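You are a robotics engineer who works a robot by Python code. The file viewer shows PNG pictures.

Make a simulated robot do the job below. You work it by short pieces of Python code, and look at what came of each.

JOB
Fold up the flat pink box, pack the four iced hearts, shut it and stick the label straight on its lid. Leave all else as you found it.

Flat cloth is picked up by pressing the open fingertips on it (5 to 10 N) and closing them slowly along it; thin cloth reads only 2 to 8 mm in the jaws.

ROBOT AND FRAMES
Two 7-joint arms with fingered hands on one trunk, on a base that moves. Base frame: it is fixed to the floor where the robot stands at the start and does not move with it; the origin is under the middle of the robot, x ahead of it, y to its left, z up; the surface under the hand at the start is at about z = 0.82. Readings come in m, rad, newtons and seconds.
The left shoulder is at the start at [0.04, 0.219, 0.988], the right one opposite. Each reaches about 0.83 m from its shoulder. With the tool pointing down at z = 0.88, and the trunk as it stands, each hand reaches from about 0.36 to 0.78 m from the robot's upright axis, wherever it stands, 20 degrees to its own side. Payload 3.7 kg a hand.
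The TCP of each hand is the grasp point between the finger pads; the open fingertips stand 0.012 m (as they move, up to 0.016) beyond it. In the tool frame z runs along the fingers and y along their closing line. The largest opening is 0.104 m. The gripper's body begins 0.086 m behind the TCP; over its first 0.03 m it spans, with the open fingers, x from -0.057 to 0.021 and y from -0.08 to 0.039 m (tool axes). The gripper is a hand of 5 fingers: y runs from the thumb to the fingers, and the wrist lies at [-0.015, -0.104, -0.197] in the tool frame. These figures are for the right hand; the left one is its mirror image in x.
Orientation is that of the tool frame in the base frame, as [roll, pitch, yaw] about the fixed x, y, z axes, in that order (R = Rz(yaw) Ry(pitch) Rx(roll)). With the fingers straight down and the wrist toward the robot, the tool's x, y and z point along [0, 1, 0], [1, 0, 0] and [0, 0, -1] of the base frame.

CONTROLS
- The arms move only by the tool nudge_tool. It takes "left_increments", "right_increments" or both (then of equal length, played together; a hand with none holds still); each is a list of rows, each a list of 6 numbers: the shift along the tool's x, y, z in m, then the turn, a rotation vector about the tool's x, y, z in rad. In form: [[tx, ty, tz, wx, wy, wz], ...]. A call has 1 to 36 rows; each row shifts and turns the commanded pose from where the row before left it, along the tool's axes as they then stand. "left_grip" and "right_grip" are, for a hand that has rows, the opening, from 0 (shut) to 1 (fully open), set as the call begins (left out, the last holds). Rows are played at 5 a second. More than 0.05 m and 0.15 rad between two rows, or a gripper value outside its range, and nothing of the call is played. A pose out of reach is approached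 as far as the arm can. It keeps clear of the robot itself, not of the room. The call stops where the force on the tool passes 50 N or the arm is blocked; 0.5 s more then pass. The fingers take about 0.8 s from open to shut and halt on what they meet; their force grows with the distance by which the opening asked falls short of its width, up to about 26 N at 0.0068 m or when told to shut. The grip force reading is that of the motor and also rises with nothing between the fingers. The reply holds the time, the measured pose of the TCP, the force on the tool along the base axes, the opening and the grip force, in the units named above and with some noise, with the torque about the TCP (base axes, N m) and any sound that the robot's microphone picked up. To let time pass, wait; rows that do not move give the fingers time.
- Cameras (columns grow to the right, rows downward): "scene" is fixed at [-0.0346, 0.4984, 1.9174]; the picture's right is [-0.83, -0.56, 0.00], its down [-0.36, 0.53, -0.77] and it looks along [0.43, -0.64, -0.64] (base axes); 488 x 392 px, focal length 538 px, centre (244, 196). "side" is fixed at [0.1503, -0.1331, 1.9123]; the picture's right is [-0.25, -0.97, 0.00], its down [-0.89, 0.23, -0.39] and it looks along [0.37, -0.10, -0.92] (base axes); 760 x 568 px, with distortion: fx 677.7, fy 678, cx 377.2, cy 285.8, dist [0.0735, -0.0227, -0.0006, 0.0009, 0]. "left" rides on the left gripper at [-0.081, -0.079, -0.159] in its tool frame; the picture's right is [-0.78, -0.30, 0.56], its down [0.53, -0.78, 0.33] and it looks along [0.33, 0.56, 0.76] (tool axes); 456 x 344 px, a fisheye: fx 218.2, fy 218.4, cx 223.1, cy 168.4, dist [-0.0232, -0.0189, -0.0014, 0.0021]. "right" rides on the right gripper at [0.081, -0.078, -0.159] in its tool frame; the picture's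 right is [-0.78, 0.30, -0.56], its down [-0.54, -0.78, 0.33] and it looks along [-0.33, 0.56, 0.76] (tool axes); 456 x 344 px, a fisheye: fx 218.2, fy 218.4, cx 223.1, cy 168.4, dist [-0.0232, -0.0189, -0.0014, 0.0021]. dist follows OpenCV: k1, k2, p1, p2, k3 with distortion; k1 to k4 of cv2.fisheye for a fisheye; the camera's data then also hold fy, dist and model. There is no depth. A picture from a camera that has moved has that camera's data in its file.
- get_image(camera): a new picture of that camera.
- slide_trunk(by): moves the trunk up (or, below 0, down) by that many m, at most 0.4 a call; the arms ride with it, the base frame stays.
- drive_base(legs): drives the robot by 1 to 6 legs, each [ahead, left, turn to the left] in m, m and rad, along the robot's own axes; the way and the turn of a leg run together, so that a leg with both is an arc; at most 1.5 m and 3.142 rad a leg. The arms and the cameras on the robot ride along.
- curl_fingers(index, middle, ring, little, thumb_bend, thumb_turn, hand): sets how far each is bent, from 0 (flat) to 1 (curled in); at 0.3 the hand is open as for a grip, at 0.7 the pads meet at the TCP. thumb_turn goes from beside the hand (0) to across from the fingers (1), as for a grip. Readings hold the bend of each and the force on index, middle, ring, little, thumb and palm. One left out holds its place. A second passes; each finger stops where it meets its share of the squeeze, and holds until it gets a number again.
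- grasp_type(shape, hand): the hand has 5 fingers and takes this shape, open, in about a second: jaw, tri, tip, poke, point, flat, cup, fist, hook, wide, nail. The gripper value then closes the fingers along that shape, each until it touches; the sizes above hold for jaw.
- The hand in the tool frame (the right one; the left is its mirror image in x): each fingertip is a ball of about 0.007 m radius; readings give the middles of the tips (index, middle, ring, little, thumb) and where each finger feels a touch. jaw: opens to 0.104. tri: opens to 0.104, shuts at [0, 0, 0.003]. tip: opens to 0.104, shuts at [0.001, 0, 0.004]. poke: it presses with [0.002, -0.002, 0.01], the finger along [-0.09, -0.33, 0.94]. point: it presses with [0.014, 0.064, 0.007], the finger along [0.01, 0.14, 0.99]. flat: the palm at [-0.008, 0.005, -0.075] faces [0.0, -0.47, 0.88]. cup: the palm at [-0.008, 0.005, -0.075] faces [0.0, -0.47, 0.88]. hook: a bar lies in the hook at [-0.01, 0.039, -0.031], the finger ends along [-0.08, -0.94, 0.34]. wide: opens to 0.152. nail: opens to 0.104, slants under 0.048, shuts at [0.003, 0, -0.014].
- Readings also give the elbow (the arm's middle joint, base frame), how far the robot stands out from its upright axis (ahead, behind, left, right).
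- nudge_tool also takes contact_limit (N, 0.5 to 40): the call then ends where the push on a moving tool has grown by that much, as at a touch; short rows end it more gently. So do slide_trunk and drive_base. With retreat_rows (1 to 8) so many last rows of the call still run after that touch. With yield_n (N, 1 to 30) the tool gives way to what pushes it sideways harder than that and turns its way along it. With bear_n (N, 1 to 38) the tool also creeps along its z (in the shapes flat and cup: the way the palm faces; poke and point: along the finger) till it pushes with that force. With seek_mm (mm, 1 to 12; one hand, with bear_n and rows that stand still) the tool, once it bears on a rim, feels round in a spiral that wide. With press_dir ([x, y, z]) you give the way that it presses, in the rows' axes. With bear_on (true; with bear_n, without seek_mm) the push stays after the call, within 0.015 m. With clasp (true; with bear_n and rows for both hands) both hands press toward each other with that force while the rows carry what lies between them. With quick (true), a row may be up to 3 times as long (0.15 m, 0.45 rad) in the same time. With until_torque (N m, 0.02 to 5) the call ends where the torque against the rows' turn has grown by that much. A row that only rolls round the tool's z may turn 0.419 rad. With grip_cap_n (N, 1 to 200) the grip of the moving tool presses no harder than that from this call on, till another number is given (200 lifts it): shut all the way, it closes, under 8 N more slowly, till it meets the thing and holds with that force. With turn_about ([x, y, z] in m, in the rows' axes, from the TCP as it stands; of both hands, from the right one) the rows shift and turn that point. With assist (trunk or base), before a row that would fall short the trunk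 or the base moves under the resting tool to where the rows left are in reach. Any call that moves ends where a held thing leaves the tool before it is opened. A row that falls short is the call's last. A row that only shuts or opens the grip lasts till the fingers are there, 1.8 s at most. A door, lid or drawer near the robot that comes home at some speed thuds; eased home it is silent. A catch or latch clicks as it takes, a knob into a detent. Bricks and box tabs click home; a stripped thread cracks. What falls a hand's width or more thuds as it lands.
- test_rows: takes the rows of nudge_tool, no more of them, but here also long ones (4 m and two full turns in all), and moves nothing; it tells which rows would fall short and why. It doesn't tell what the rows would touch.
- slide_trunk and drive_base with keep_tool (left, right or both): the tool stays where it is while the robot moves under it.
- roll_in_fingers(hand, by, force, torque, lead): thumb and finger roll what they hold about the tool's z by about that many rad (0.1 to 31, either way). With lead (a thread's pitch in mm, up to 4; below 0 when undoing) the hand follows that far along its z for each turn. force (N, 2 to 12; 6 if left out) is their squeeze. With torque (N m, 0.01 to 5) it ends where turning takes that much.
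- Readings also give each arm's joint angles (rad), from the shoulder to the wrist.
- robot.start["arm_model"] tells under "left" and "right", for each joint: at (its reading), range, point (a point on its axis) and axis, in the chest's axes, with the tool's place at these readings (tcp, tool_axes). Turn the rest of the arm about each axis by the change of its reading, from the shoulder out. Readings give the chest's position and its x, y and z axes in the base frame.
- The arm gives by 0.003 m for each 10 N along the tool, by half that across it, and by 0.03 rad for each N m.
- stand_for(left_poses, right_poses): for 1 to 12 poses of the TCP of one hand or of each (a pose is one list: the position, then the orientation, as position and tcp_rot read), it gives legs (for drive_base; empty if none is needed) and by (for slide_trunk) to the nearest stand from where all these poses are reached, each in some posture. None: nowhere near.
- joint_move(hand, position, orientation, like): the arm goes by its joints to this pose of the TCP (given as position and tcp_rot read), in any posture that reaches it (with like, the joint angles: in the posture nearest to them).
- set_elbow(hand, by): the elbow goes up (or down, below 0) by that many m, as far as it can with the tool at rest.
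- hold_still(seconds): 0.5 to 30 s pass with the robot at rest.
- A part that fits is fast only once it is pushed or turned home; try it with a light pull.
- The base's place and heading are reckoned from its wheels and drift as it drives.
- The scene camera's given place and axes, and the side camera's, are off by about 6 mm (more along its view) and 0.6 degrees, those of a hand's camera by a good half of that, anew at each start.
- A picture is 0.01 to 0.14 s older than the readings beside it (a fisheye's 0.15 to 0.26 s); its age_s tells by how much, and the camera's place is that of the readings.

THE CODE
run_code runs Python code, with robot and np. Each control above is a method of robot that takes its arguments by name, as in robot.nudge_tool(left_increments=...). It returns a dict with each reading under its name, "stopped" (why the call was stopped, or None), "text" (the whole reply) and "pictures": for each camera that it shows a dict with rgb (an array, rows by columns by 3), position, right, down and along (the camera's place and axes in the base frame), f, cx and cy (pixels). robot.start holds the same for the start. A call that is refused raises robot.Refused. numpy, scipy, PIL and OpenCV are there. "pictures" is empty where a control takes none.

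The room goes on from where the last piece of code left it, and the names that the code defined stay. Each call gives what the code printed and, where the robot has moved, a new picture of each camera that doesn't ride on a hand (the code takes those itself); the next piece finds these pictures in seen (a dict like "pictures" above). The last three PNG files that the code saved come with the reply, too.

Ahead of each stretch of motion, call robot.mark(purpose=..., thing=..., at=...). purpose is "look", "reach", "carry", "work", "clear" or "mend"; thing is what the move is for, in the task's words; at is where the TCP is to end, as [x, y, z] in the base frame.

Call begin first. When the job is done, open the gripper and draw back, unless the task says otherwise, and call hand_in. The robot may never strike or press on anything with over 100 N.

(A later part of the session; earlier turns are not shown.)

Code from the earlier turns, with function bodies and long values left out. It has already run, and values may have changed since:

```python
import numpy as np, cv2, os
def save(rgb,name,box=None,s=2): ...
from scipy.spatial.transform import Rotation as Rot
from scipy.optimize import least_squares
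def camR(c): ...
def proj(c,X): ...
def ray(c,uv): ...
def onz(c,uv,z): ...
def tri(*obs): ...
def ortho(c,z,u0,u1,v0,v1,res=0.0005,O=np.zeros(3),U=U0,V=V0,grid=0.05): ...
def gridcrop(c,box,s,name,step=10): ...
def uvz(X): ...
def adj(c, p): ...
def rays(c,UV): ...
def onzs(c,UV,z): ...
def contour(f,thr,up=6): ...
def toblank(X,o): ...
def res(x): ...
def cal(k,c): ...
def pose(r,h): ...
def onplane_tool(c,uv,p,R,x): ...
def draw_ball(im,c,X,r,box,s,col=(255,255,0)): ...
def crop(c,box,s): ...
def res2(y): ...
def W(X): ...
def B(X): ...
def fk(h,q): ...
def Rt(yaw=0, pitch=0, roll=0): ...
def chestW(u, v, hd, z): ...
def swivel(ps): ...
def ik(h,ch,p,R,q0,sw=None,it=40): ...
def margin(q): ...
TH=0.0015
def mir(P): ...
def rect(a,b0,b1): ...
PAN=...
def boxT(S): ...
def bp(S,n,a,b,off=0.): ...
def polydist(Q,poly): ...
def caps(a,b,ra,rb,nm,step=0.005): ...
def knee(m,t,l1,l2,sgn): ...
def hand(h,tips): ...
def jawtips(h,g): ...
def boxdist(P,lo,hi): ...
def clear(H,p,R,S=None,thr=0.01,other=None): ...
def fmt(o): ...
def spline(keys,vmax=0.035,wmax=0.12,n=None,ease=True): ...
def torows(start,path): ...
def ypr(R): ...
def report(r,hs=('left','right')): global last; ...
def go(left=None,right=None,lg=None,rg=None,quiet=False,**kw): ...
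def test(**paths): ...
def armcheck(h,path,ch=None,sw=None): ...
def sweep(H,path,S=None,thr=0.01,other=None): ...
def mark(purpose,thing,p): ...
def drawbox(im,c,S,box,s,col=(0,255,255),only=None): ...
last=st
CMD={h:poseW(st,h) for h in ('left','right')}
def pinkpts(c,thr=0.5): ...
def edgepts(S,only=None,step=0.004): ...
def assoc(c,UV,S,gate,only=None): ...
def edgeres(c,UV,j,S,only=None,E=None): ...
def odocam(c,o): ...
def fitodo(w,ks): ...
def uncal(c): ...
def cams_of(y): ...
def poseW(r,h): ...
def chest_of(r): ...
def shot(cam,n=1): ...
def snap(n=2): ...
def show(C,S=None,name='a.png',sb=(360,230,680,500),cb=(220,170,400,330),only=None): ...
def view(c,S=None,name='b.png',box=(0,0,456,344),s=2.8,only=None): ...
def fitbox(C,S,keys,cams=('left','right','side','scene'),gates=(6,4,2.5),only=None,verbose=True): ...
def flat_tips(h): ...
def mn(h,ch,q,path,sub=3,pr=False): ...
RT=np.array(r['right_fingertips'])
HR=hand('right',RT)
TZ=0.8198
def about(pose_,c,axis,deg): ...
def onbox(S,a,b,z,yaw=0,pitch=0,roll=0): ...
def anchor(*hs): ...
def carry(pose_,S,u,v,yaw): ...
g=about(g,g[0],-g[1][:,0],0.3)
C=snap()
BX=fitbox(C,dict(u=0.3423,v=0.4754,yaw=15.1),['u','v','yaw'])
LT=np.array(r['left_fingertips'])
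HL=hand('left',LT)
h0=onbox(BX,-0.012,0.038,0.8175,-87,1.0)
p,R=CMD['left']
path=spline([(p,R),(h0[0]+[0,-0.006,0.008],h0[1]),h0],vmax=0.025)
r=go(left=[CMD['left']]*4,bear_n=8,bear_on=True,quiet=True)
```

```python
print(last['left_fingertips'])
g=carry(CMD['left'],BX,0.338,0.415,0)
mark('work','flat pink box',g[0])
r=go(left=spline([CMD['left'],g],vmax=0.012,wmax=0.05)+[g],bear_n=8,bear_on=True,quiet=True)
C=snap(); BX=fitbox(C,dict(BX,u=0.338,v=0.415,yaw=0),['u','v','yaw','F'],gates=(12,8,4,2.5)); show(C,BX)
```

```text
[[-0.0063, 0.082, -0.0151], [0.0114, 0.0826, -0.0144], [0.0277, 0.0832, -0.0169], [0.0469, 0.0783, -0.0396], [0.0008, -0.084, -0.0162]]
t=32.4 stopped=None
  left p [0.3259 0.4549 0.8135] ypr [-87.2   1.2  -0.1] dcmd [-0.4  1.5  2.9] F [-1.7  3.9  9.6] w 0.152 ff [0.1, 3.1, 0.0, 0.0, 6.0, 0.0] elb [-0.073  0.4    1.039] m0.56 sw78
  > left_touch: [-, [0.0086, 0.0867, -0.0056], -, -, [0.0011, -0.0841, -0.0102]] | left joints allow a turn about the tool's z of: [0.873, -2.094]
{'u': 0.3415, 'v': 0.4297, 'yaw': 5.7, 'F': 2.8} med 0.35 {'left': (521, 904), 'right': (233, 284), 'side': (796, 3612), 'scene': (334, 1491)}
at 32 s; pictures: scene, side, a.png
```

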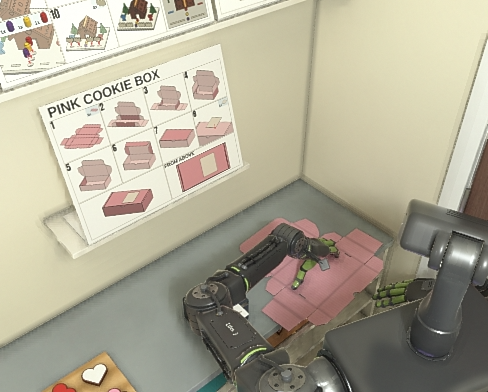

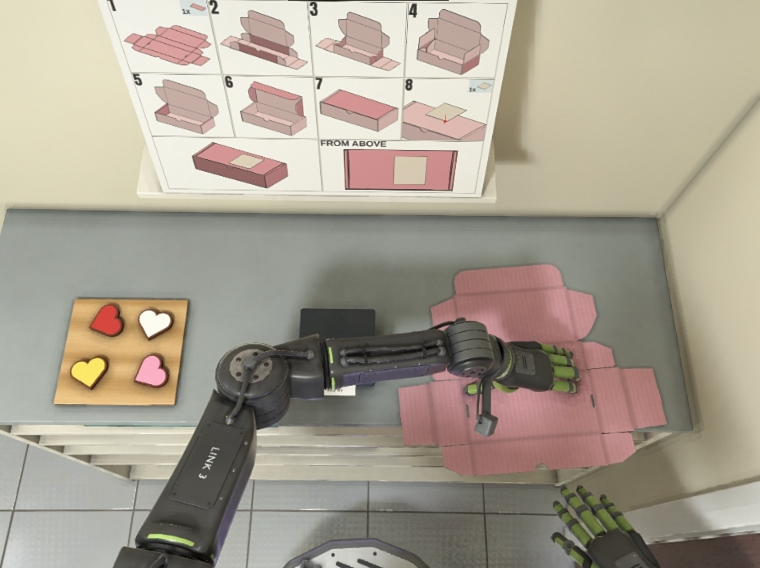

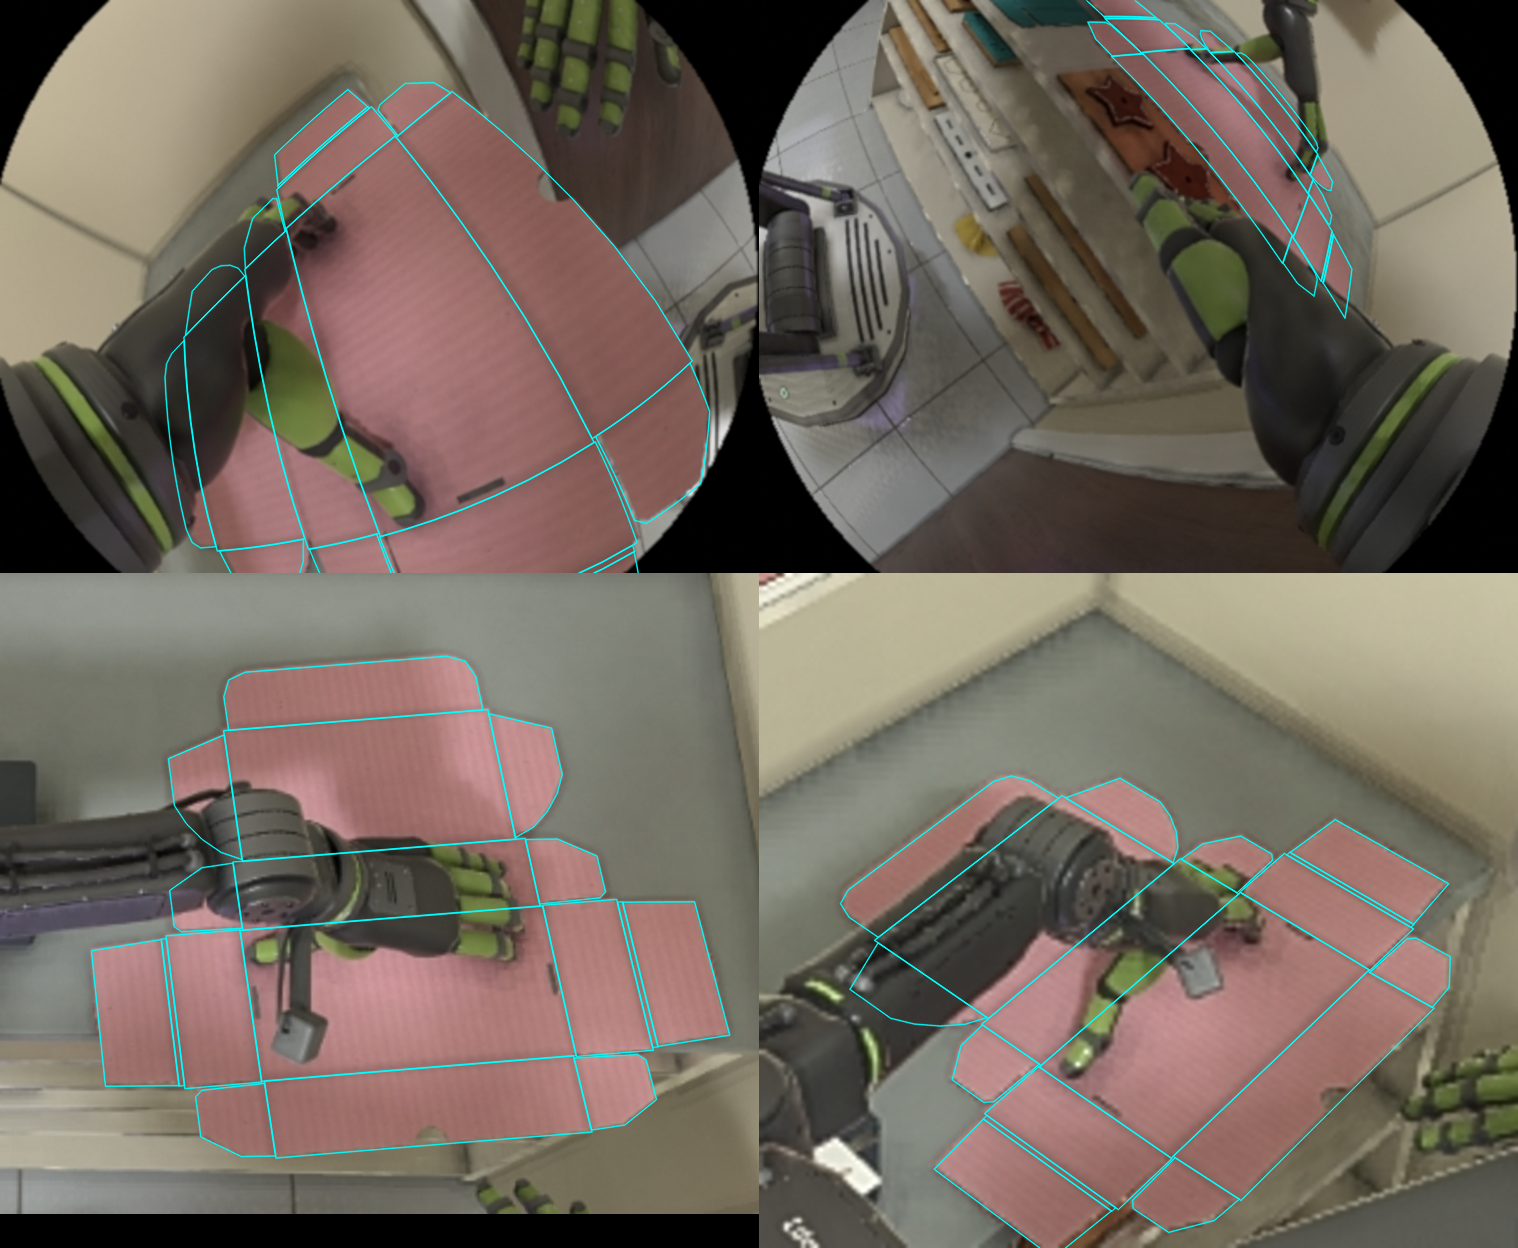

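```python
BX['F']=0; anchor('right')
HL=hand('left',last['left_fingertips']); PL=poseW(last,'left')
def tipat(X,R,t): return (np.asarray(X)-R@np.asarray(t),R)
def maxang(H,p,R,S,n,start,stop=180,kids=()):
    P=H[0]@R.T+p; a=stop
    while a>start:
        T=boxT(dict(S,**{n:a})); d=min((polydist((P-T[m][1])@T[m][0],PAN[m][3])-H[1]-TH/2).min() for m in (n,)+tuple(kids))
        if d<0: return a
        a-=1
    return None
def frontpose(phi,a=0.025,r=0.037,yaw=22):
    return tipat(bp(dict(BX,F=phi),'F',a,-0.0515-r,-0.0073),Rt(BX['yaw']+yaw),RT[1])
for a,yaw in ((0.028,21),(-0.045,26)):
    path=spline([CMD['right']]+[frontpose(f,a,0.040 if f<20 else 0.037,yaw) for f in (-12,5,25,45,65,85,100,112)],vmax=0.012)
    sweep(HR,path,BX,0.02,(HL,*PL)); armcheck('right',path); test(right=path)
    print([maxang(HR,*q,BX,'F',-20,150) for q in path])
```

```text
clear(13 rows): F/index:-2@5 F/little:-6@4 F/middle:-8@4 F/middle1:11@4 F/ring:-7@4 F/ring1:12@4 eFR/little:18@4
right ik err 0.000 margin 0.27 elbow u max 0.472 [ 0.14  0.65 -0.02  2.13  1.02 -1.52 -0.34]
test: every row is in reach
right fingertips at the last pose, as now bent (base frame): [[0.271, -0.44, 0.864], [0.289, -0.459, 0.863], [0.285, -0.481, 0.868], [0.266, -0.508, 0.877], [0.23, -0.419, 0.891]]
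[None, None, 4, 15, 19, 23, 33, 44, 56, 71, 87, 104, 112]
clear(15 rows): F/index:1@7 F/little:-7@6 F/middle:-8@6 F/middle1:10@6 F/ring:-8@7 F/ring1:11@6
right ik err 0.000 margin 0.19 elbow u max 0.465 [ 0.17  0.62 -0.18  2.24  0.96 -1.52 -0.24]
test: every row is in reach
right fingertips at the last pose, as now bent (base frame): [[0.28, -0.369, 0.864], [0.299, -0.386, 0.863], [0.298, -0.409, 0.868], [0.28, -0.437, 0.877], [0.237, -0.351, 0.891]]
[None, None, -11, 6, 14, 21, 24, 25, 32, 43, 55, 71, 88, 104, 113]
at 32 s; pictures: scene, side
```

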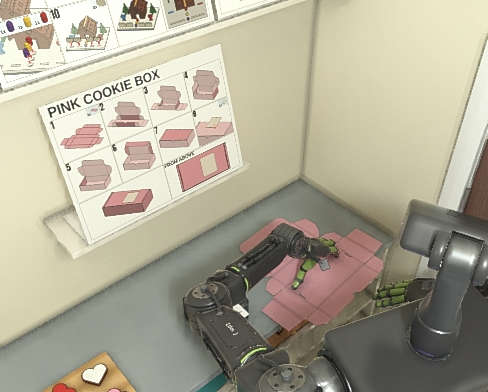

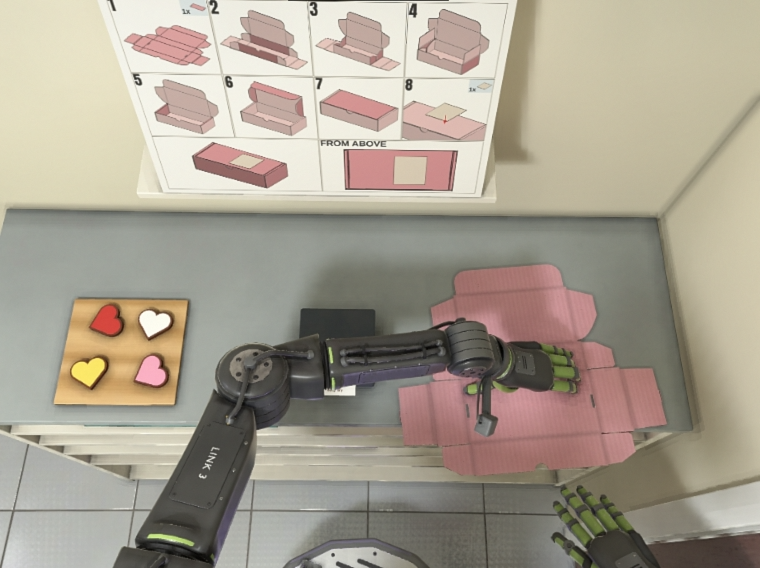

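```python
fp=lambda f:frontpose(f,0.028,0.040 if f<20 else 0.037,21)
mark('work','front wall of the pink box',fp(112)[0])
path=spline([CMD['right']]+[fp(f) for f in (-19,5,25,45,62)],vmax=0.014)
r=go(right=path)
C=snap(); S=fitbox(C,dict(BX,F=62),['u','v','yaw','F','eFL','eFR'],gates=(8,4,2.5)); show(C,S)
```

```text
t=34.7 stopped=None
  left p [0.3273 0.4544 0.8185] ypr [-87.5   1.4  -0.2] dcmd [1.1 0.1 7.9] F [-0.9  4.3  8.3] w 0.1518 ff [1.7, 2.2, 0.0, 0.0, 4.7, 0.1] elb [-0.073  0.402  1.043] m0.57 sw78
  right p [0.4142 0.2616 0.8361] ypr [26.4 -0.  -0.1] dcmd [ 1.7 -1.3  0.6] F [ 0.8 -3.1 -1.5] w 0.0001 ff [0.1, 3.0, 0.0, 0.0, 0.1, 0.1] elb [ 0.445 -0.068  0.876] m0.30 sw33
  > left_touch: [[-0.0075, 0.0831, -0.0093], [0.0069, 0.0879, -0.0072], -, -, [-0.0016, -0.0844, -0.0103]] | right_touch: [-, [-0.0117, 0.0986, -0.0353], -, -, -] | right joints allow a turn about the tool's z of: [1.92, -3.316]
{'u': 0.3427, 'v': 0.4365, 'yaw': 9.3, 'F': 53.0, 'eFL': 10.7, 'eFR': -26.6} med 0.25 {'left': (195, 750), 'right': (193, 295), 'side': (568, 3466), 'scene': (220, 1378)}
at 35 s; pictures: scene, side, a.png
```

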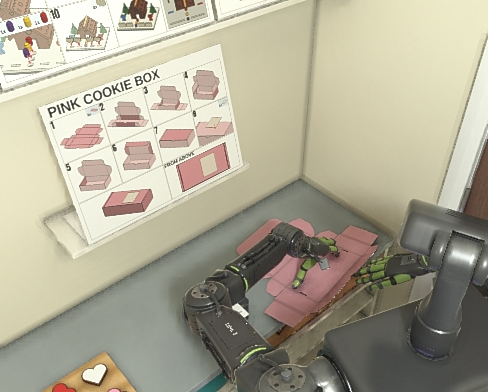

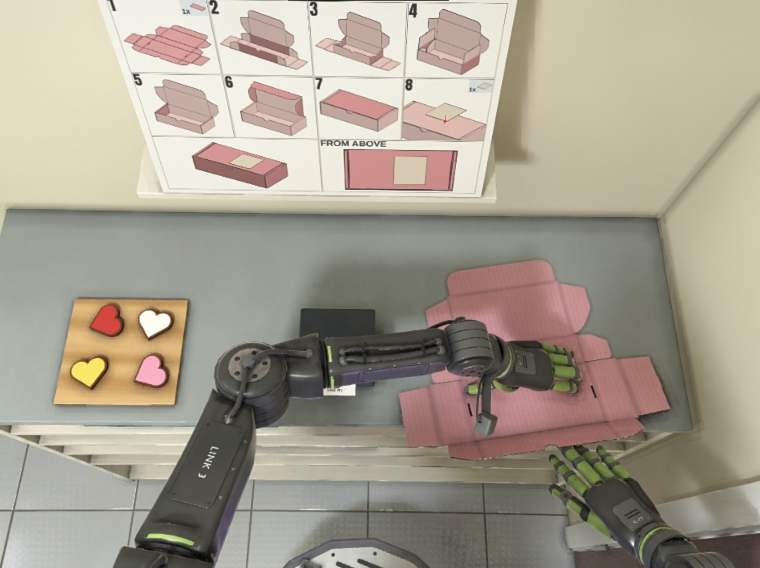

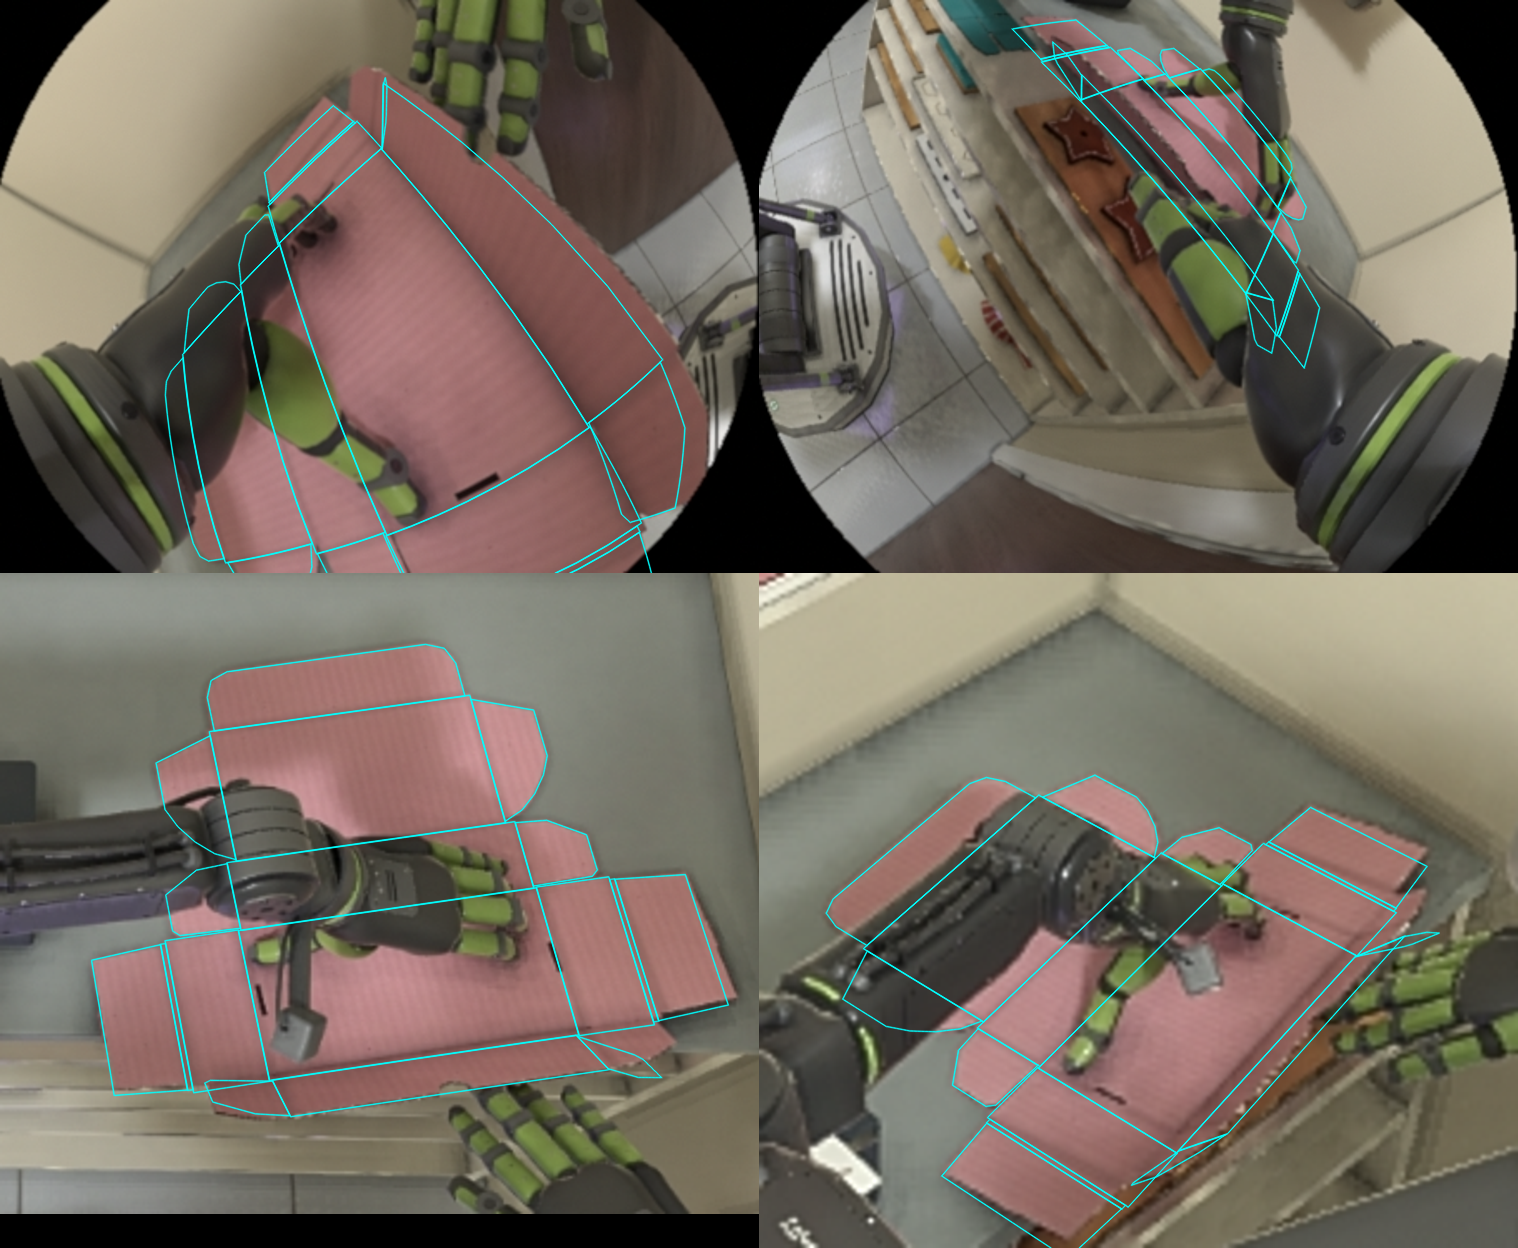

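```python
def fitbox(C,S,keys,cams=('left','right','side','scene'),gates=(6,4,2.5),only=None,verbose=True,post=None):
    S=dict(S); pp={k:pinkpts(C[k]) for k in cams}; sc=np.array([0.001 if k in('u','v','z') else 1. for k in keys]); x0=np.array([S.get(k,TZ+TH/2 if k=='z' else 0) for k in keys],float); x=x0.copy()
    def mk(x):
        S2=dict(S); S2.update(zip(keys,x))
        return post(S2) if post else S2
    for g in gates:
        As={k:assoc(C[k],pp[k],mk(x),g*(1 if k in('left','right') else 0.6),only) for k in cams if len(pp[k])}
        def f(x):
            S2=mk(x); E=edgepts(S2,only)
            return np.concatenate([edgeres(C[k],*As[k],S2,E=E) for k in As]+[(x-x0)/sc*0.03])
        s=least_squares(f,x,loss='cauchy',f_scale=0.6,x_scale=sc); x=s.x
    S={k:round(float(v),4 if k in('u','v','z') else 1) for k,v in mk(x).items()}
    if verbose: print(S,'med',np.median(abs(s.fun)).round(2),{k:(len(As[k][0]),len(pp[k])) for k in As})
    return S
def backflat(S):
    S['z']=TZ+TH/2-0.0515*np.sin(np.radians(S['tilt'])); S['K']=-S['tilt']; return S
S=fitbox(C,dict(u=0.3427,v=0.4365,yaw=9.3,F=35,tilt=-9),['u','v','yaw','tilt','F','eFL','eFR','oL','oR'],gates=(10,8,4,2.5),post=backflat); show(C,S)
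print(last['right_fingertips']); p,R=poseW(last,'right'); X=p+R@np.array([-0.0117,0.0986,-0.0353]); Rp,tp=boxT(S)['F']; print(Rp.T@(X-tp))
view(C['left'],None,'b.png',(200,0,400,150),6)
```

```text
{'u': 0.3431, 'v': 0.4369, 'yaw': 9.5, 'F': 39.3, 'tilt': -9.0, 'eFL': -0.1, 'eFR': -2.8, 'oL': 0.3, 'oR': -0.4, 'z': 0.8286, 'K': 9.0} med 0.27 {'left': (399, 750), 'right': (258, 295), 'side': (683, 3466), 'scene': (255, 1378)}
[[0.0112, 0.0931, -0.0198], [-0.0104, 0.1049, -0.0185], [-0.0329, 0.0944, -0.019], [-0.0539, 0.0739, -0.034], [0.0406, 0.0574, -0.0472]]
[ 0.0236 -0.1013 -0.0038]
at 35 s; pictures: a.png, b.png
```

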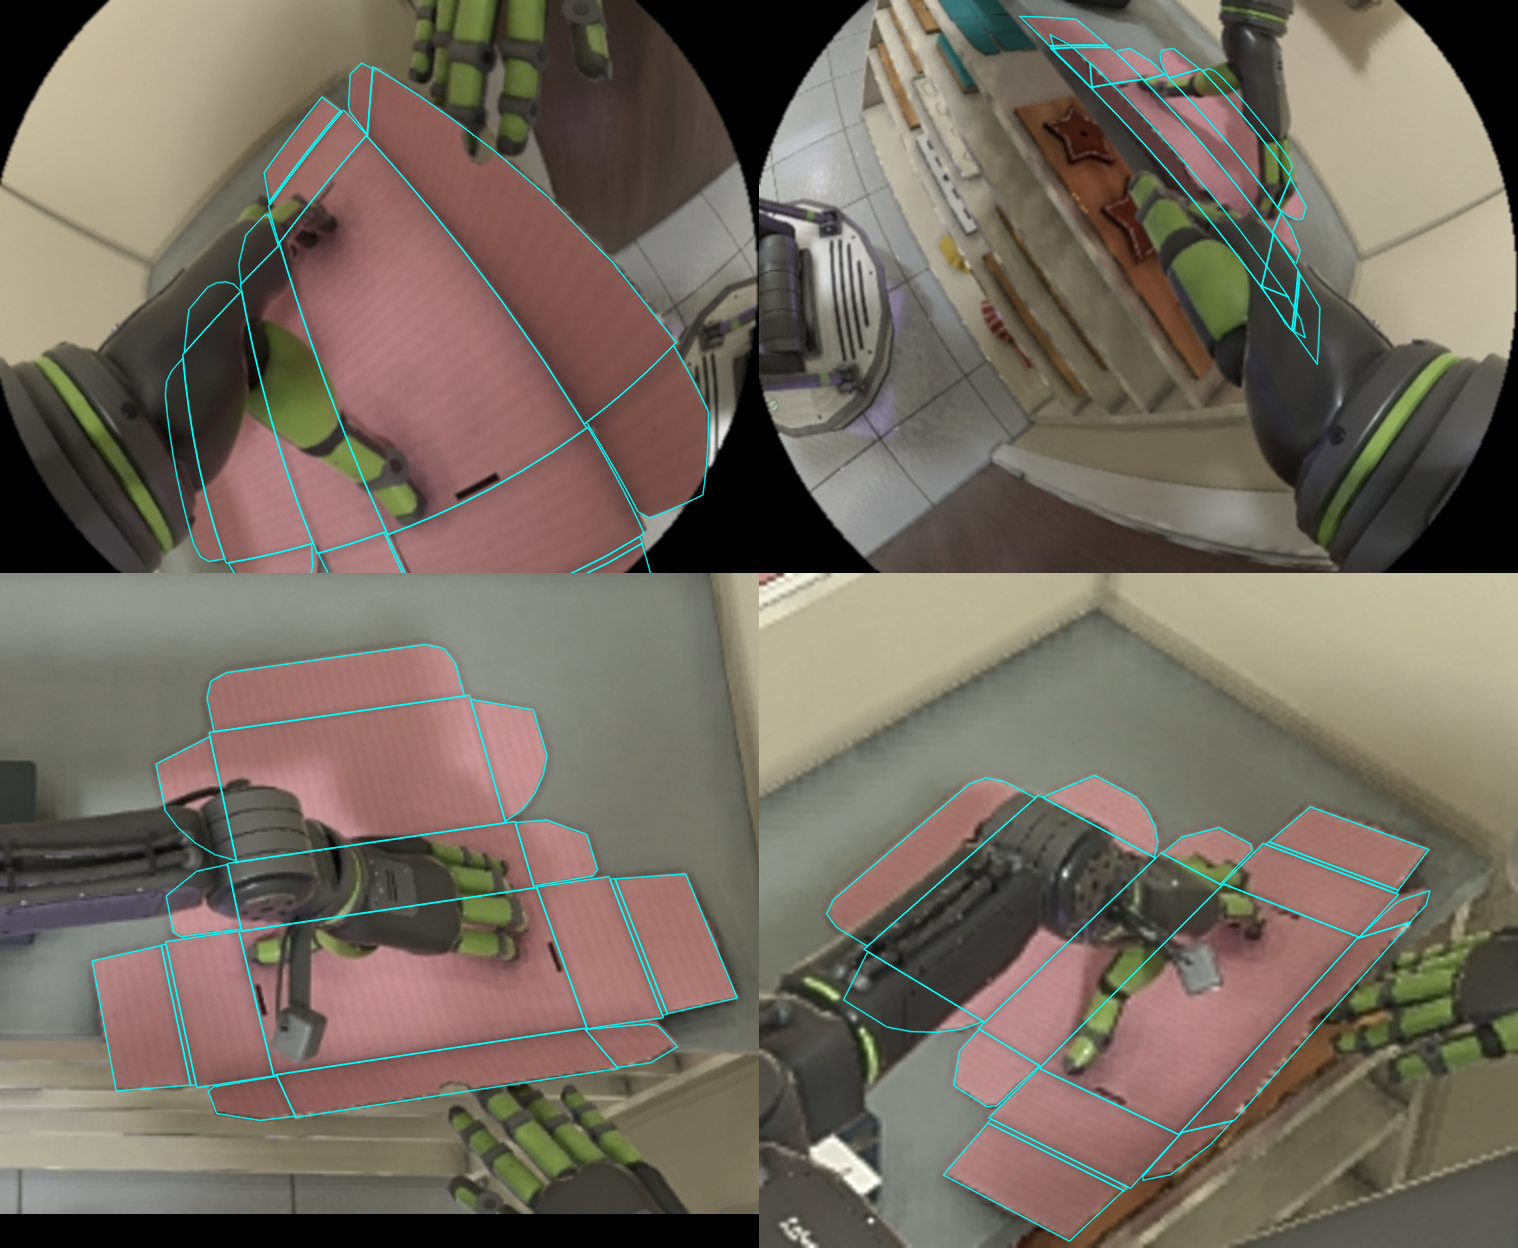

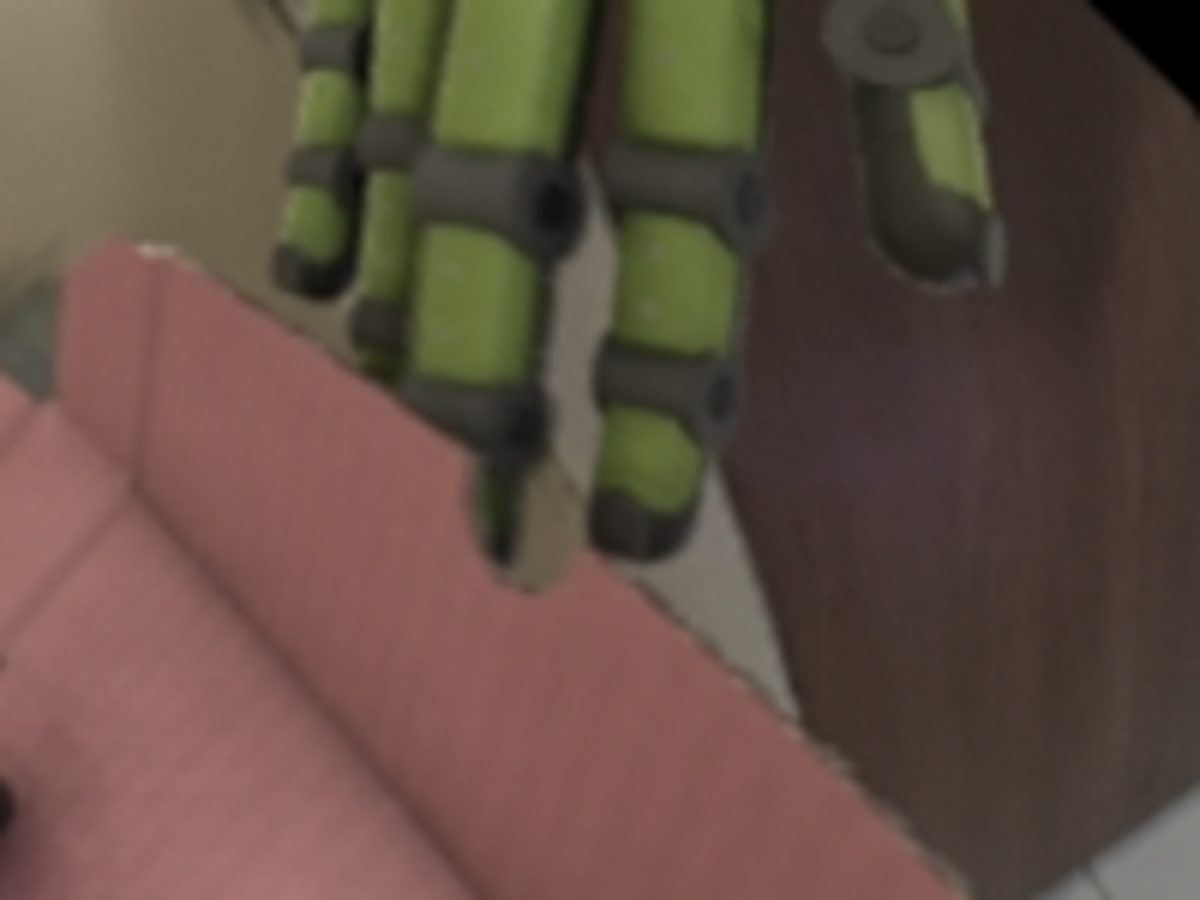

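```python
anchor('left')
r=go(left=[CMD['left']]*3,bear_n=15,bear_on=True)
C=snap(1); S=fitbox(C,dict(S,tilt=-5,F=46),['u','v','yaw','tilt','F'],gates=(10,8,4,2.5),post=backflat)
BX=dict(u=S['u'],v=S['v'],yaw=S['yaw'])
p,R=poseW(last,'right'); Rb,tb=boxT(BX)['base']; print('tip in box',Rb.T@(p+R@np.array(last['right_fingertips'][1])-tb))
RT2=np.array([-0.0104,0.103,-0.017])
fp=lambda f,r=0.038:tipat(bp(dict(BX,F=f),'F',0.026,-0.0515-r,-0.0065),Rt(27),RT2)
path=spline([CMD['right']]+[fp(f) for f in (72,90,105,118)],vmax=0.009)
sweep(HR,path,BX,0.015,(hand('left',last['left_fingertips']),*poseW(last,'left'))); print([ (Rb.T@(q[0]+q[1]@RT2-tb)).round(3) for q in path])
```

```text
t=36.0 stopped=None
  left p [0.3272 0.4542 0.8162] ypr [-87.3   2.   -0.2] dcmd [-0.2  0.4  0.2] F [-0.   2.8 13.6] w 0.1523 ff [0.9, 6.1, 0.0, 0.0, 6.8, 0.0] elb [-0.074  0.4    1.044] m0.57 sw77
  right p [0.4131 0.261  0.8346] ypr [26.4 -0.5 -0.1] dcmd [ 0.6 -1.9 -0.9] F [ 1.4 -1.9 -3.6] w 0.0001 ff [0.1, 3.3, 0.1, 0.1, 0.1, 0.0] elb [ 0.446 -0.065  0.878] m0.31 sw33
  > left_touch: [[-0.007, 0.0828, -0.0083], [0.0061, 0.0868, -0.0054], -, -, [-0.0009, -0.0849, -0.0107]] | right_touch: [-, [-0.0154, 0.1099, -0.0248], -, -, -] | left joints allow a turn about the tool's z of: [0.873, -2.094]
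{'u': 0.343, 'v': 0.4367, 'yaw': 9.5, 'F': 39.1, 'tilt': -8.8, 'eFL': -0.1, 'eFR': -2.8, 'oL': 0.3, 'oR': -0.4, 'z': 0.8285, 'K': 8.8} med 0.29 {'left': (383, 725), 'right': (246, 281), 'side': (699, 3503), 'scene': (257, 1389)}
tip in box [ 0.0201 -0.0801  0.0323]
clear(7 rows): 
[array([ 0.022, -0.078,  0.032]), array([ 0.025, -0.072,  0.034]), array([ 0.026, -0.065,  0.036]), array([ 0.026, -0.058,  0.038]), array([ 0.026, -0.05 ,  0.038]), array([ 0.026, -0.043,  0.038]), array([ 0.026, -0.039,  0.037])]
at 36 s; pictures: scene, side
```

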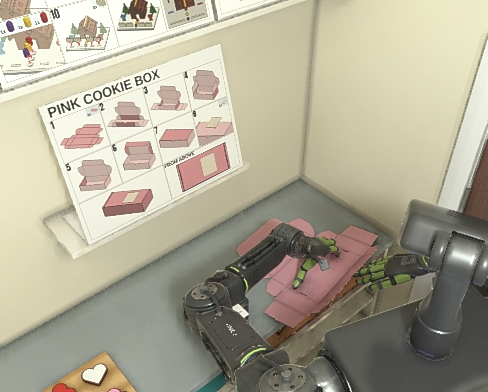

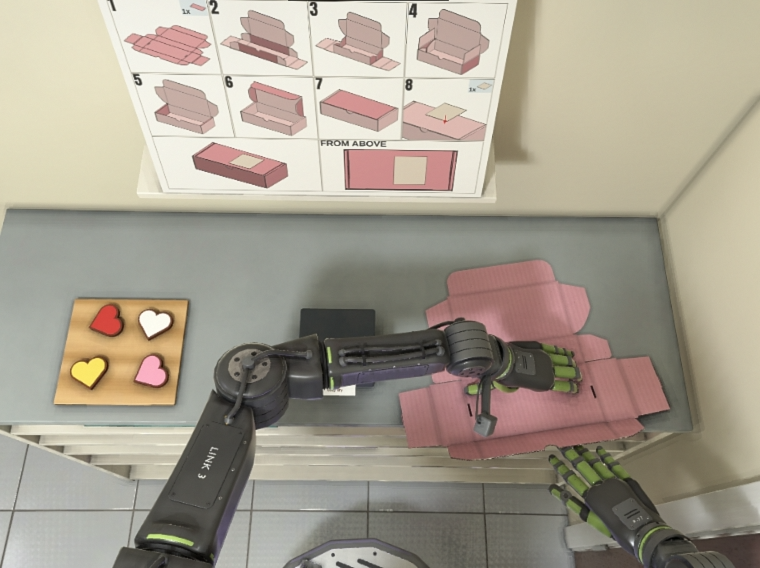

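```python
r=go(right=path)
print(last['right_fingertips'])
C=snap(); S=fitbox(C,dict(BX,tilt=0,F=108),['u','v','yaw','tilt','F','eFL','eFR'],gates=(12,8,4,2.5),post=backflat); show(C,S)
```

```text
t=37.9 stopped=None
  left p [0.3288 0.4542 0.8136] ypr [-86.9   1.8  -0.2] dcmd [1.5 0.4 1.5] F [-0.2  2.8 13.3] w 0.1516 ff [0.1, 7.0, 0.0, 0.0, 7.4, 0.0] elb [-0.072  0.402  1.041] m0.56 sw77
  right p [0.4133 0.3036 0.8408] ypr [27.2 -0.1  0.2] dcmd [ 0.7 -2.   0.6] F [-0.2 -3.2 -2.4] w 0.0001 ff [0.0, 4.7, 0.1, 0.0, 0.0, 0.0] elb [ 0.45  -0.025  0.878] m0.39 sw31
  > left_touch: [-, [0.0099, 0.0859, -0.0063], -, -, [-0.0005, -0.0851, -0.011]] | right_touch: [-, [-0.016, 0.1129, -0.0176], -, -, -] | right joints allow a turn about the tool's z of: [1.92, -3.316]
[[0.0118, 0.0924, -0.0194], [-0.0113, 0.1058, -0.0192], [-0.0311, 0.0943, -0.0211], [-0.0536, 0.073, -0.0334], [0.0406, 0.0574, -0.0472]]
{'u': 0.3448, 'v': 0.4436, 'yaw': 13.7, 'tilt': -0.4, 'F': 109.2, 'eFL': -1.1, 'eFR': -37.4, 'z': 0.821, 'K': 0.4} med 0.34 {'left': (407, 768), 'right': (244, 296), 'side': (681, 3496), 'scene': (298, 1446)}
at 38 s; pictures: scene, side, a.png
```

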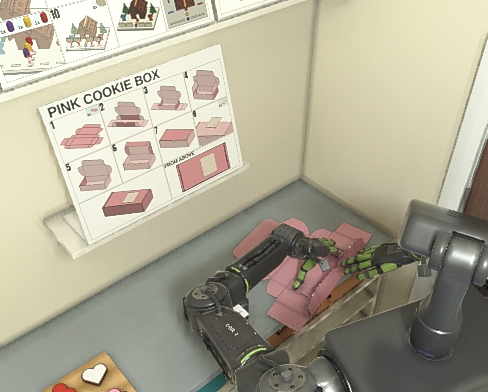

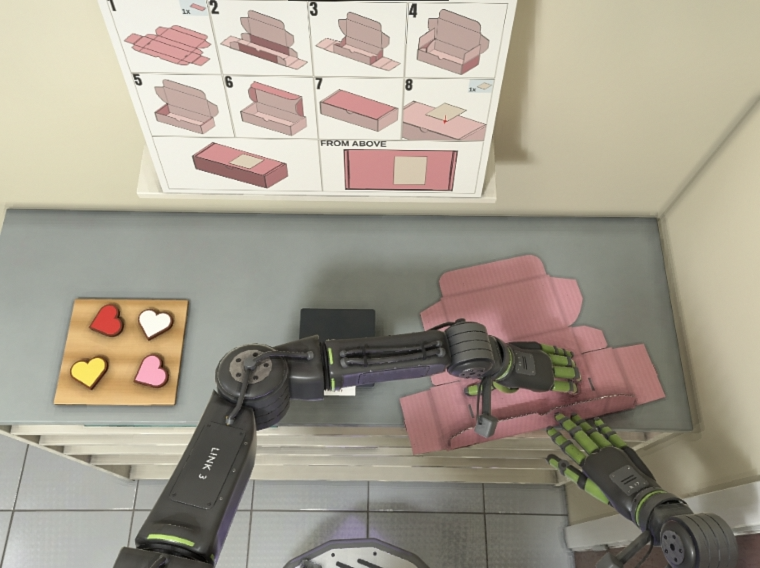

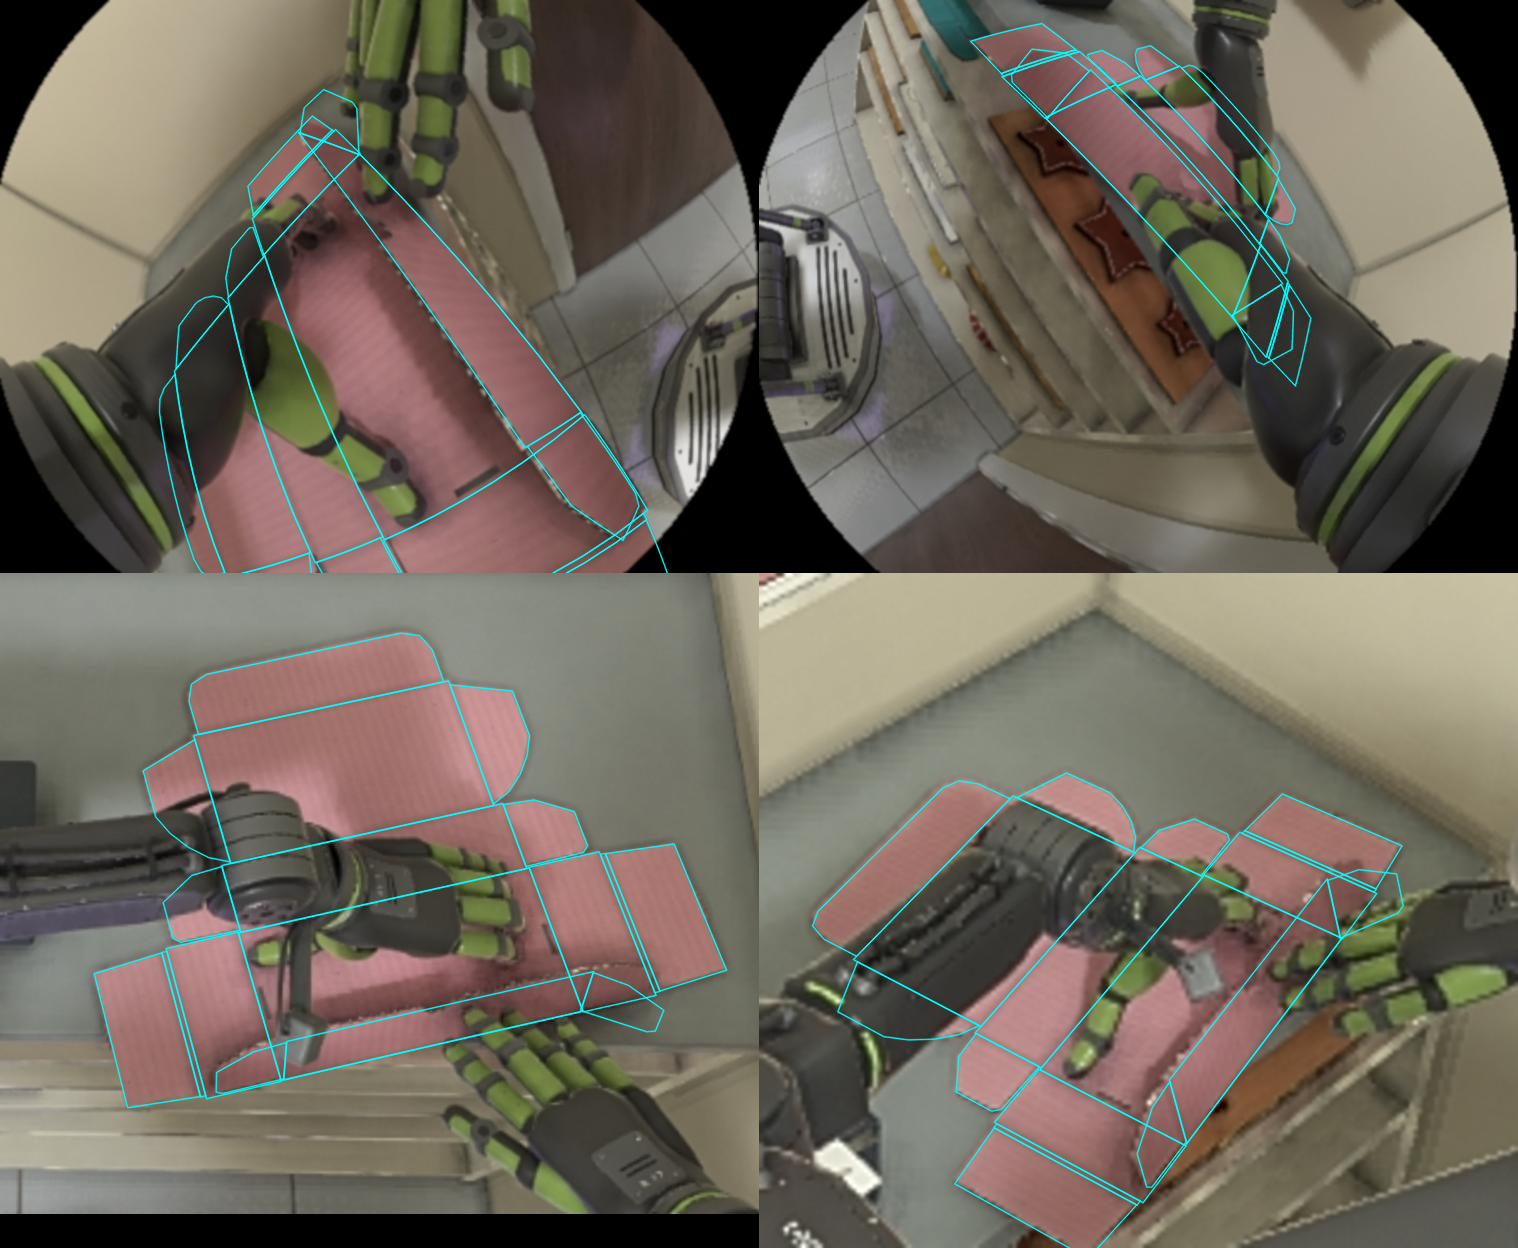

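```python
S=fitbox(C,dict(S,eFL=0,eFR=0,F=113,tilt=0),['u','v','yaw','F'],gates=(4,2.5)); BX=dict(u=S['u'],v=S['v'],yaw=S['yaw']); Fmax=S['F']
Rb,tb=boxT(BX)['base']; p,R=CMD['right']
mark('clear','front wall of the pink box',p-0.026*Rb[:,1])
r=go(right=spline([(p,R),(p-0.026*Rb[:,1]+[0,0,0.001],R)],vmax=0.012))
C=snap(); S=fitbox(C,dict(BX,F=88),['u','v','yaw','F'],gates=(12,8,4,2.5)); show(C,S)
```

```text
{'u': 0.3448, 'v': 0.4432, 'yaw': 13.8, 'tilt': 0.0, 'F': 112.2, 'eFL': 0.0, 'eFR': 0.0, 'z': 0.821, 'K': 0.4} med 0.4 {'left': (374, 768), 'right': (242, 296), 'side': (682, 3496), 'scene': (300, 1446)}
t=39.2 stopped=None
  left p [0.3286 0.4538 0.8132] ypr [-86.8   1.5  -0.2] dcmd [1.3 0.  1.1] F [-0.3  2.7 13.9] w 0.1517 ff [0.0, 6.1, 0.0, 0.0, 8.2, 0.0] elb [-0.073  0.4    1.039] m0.56 sw78
  right p [0.4189 0.2768 0.844 ] ypr [26.8  0.7  0.3] dcmd [ 0.1 -3.6  2.8] F [ 1.6 -1.4  2.2] w 0.0001 ff [0.1, 3.3, 0.0, 0.0, 0.0, 0.1] elb [ 0.448 -0.052  0.88 ] m0.35 sw33
  > left_touch: [-, [0.0089, 0.088, -0.0062], -, -, [0.0001, -0.085, -0.0106]] | right_touch: [-, [-0.0145, 0.1171, -0.0251], -, -, -] | right joints allow a turn about the tool's z of: [1.92, -3.316]
{'u': 0.3445, 'v': 0.444, 'yaw': 13.7, 'F': 80.6} med 0.32 {'left': (292, 597), 'right': (201, 253), 'side': (664, 3470), 'scene': (293, 1460)}
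at 39 s; pictures: scene, side, a.png
```

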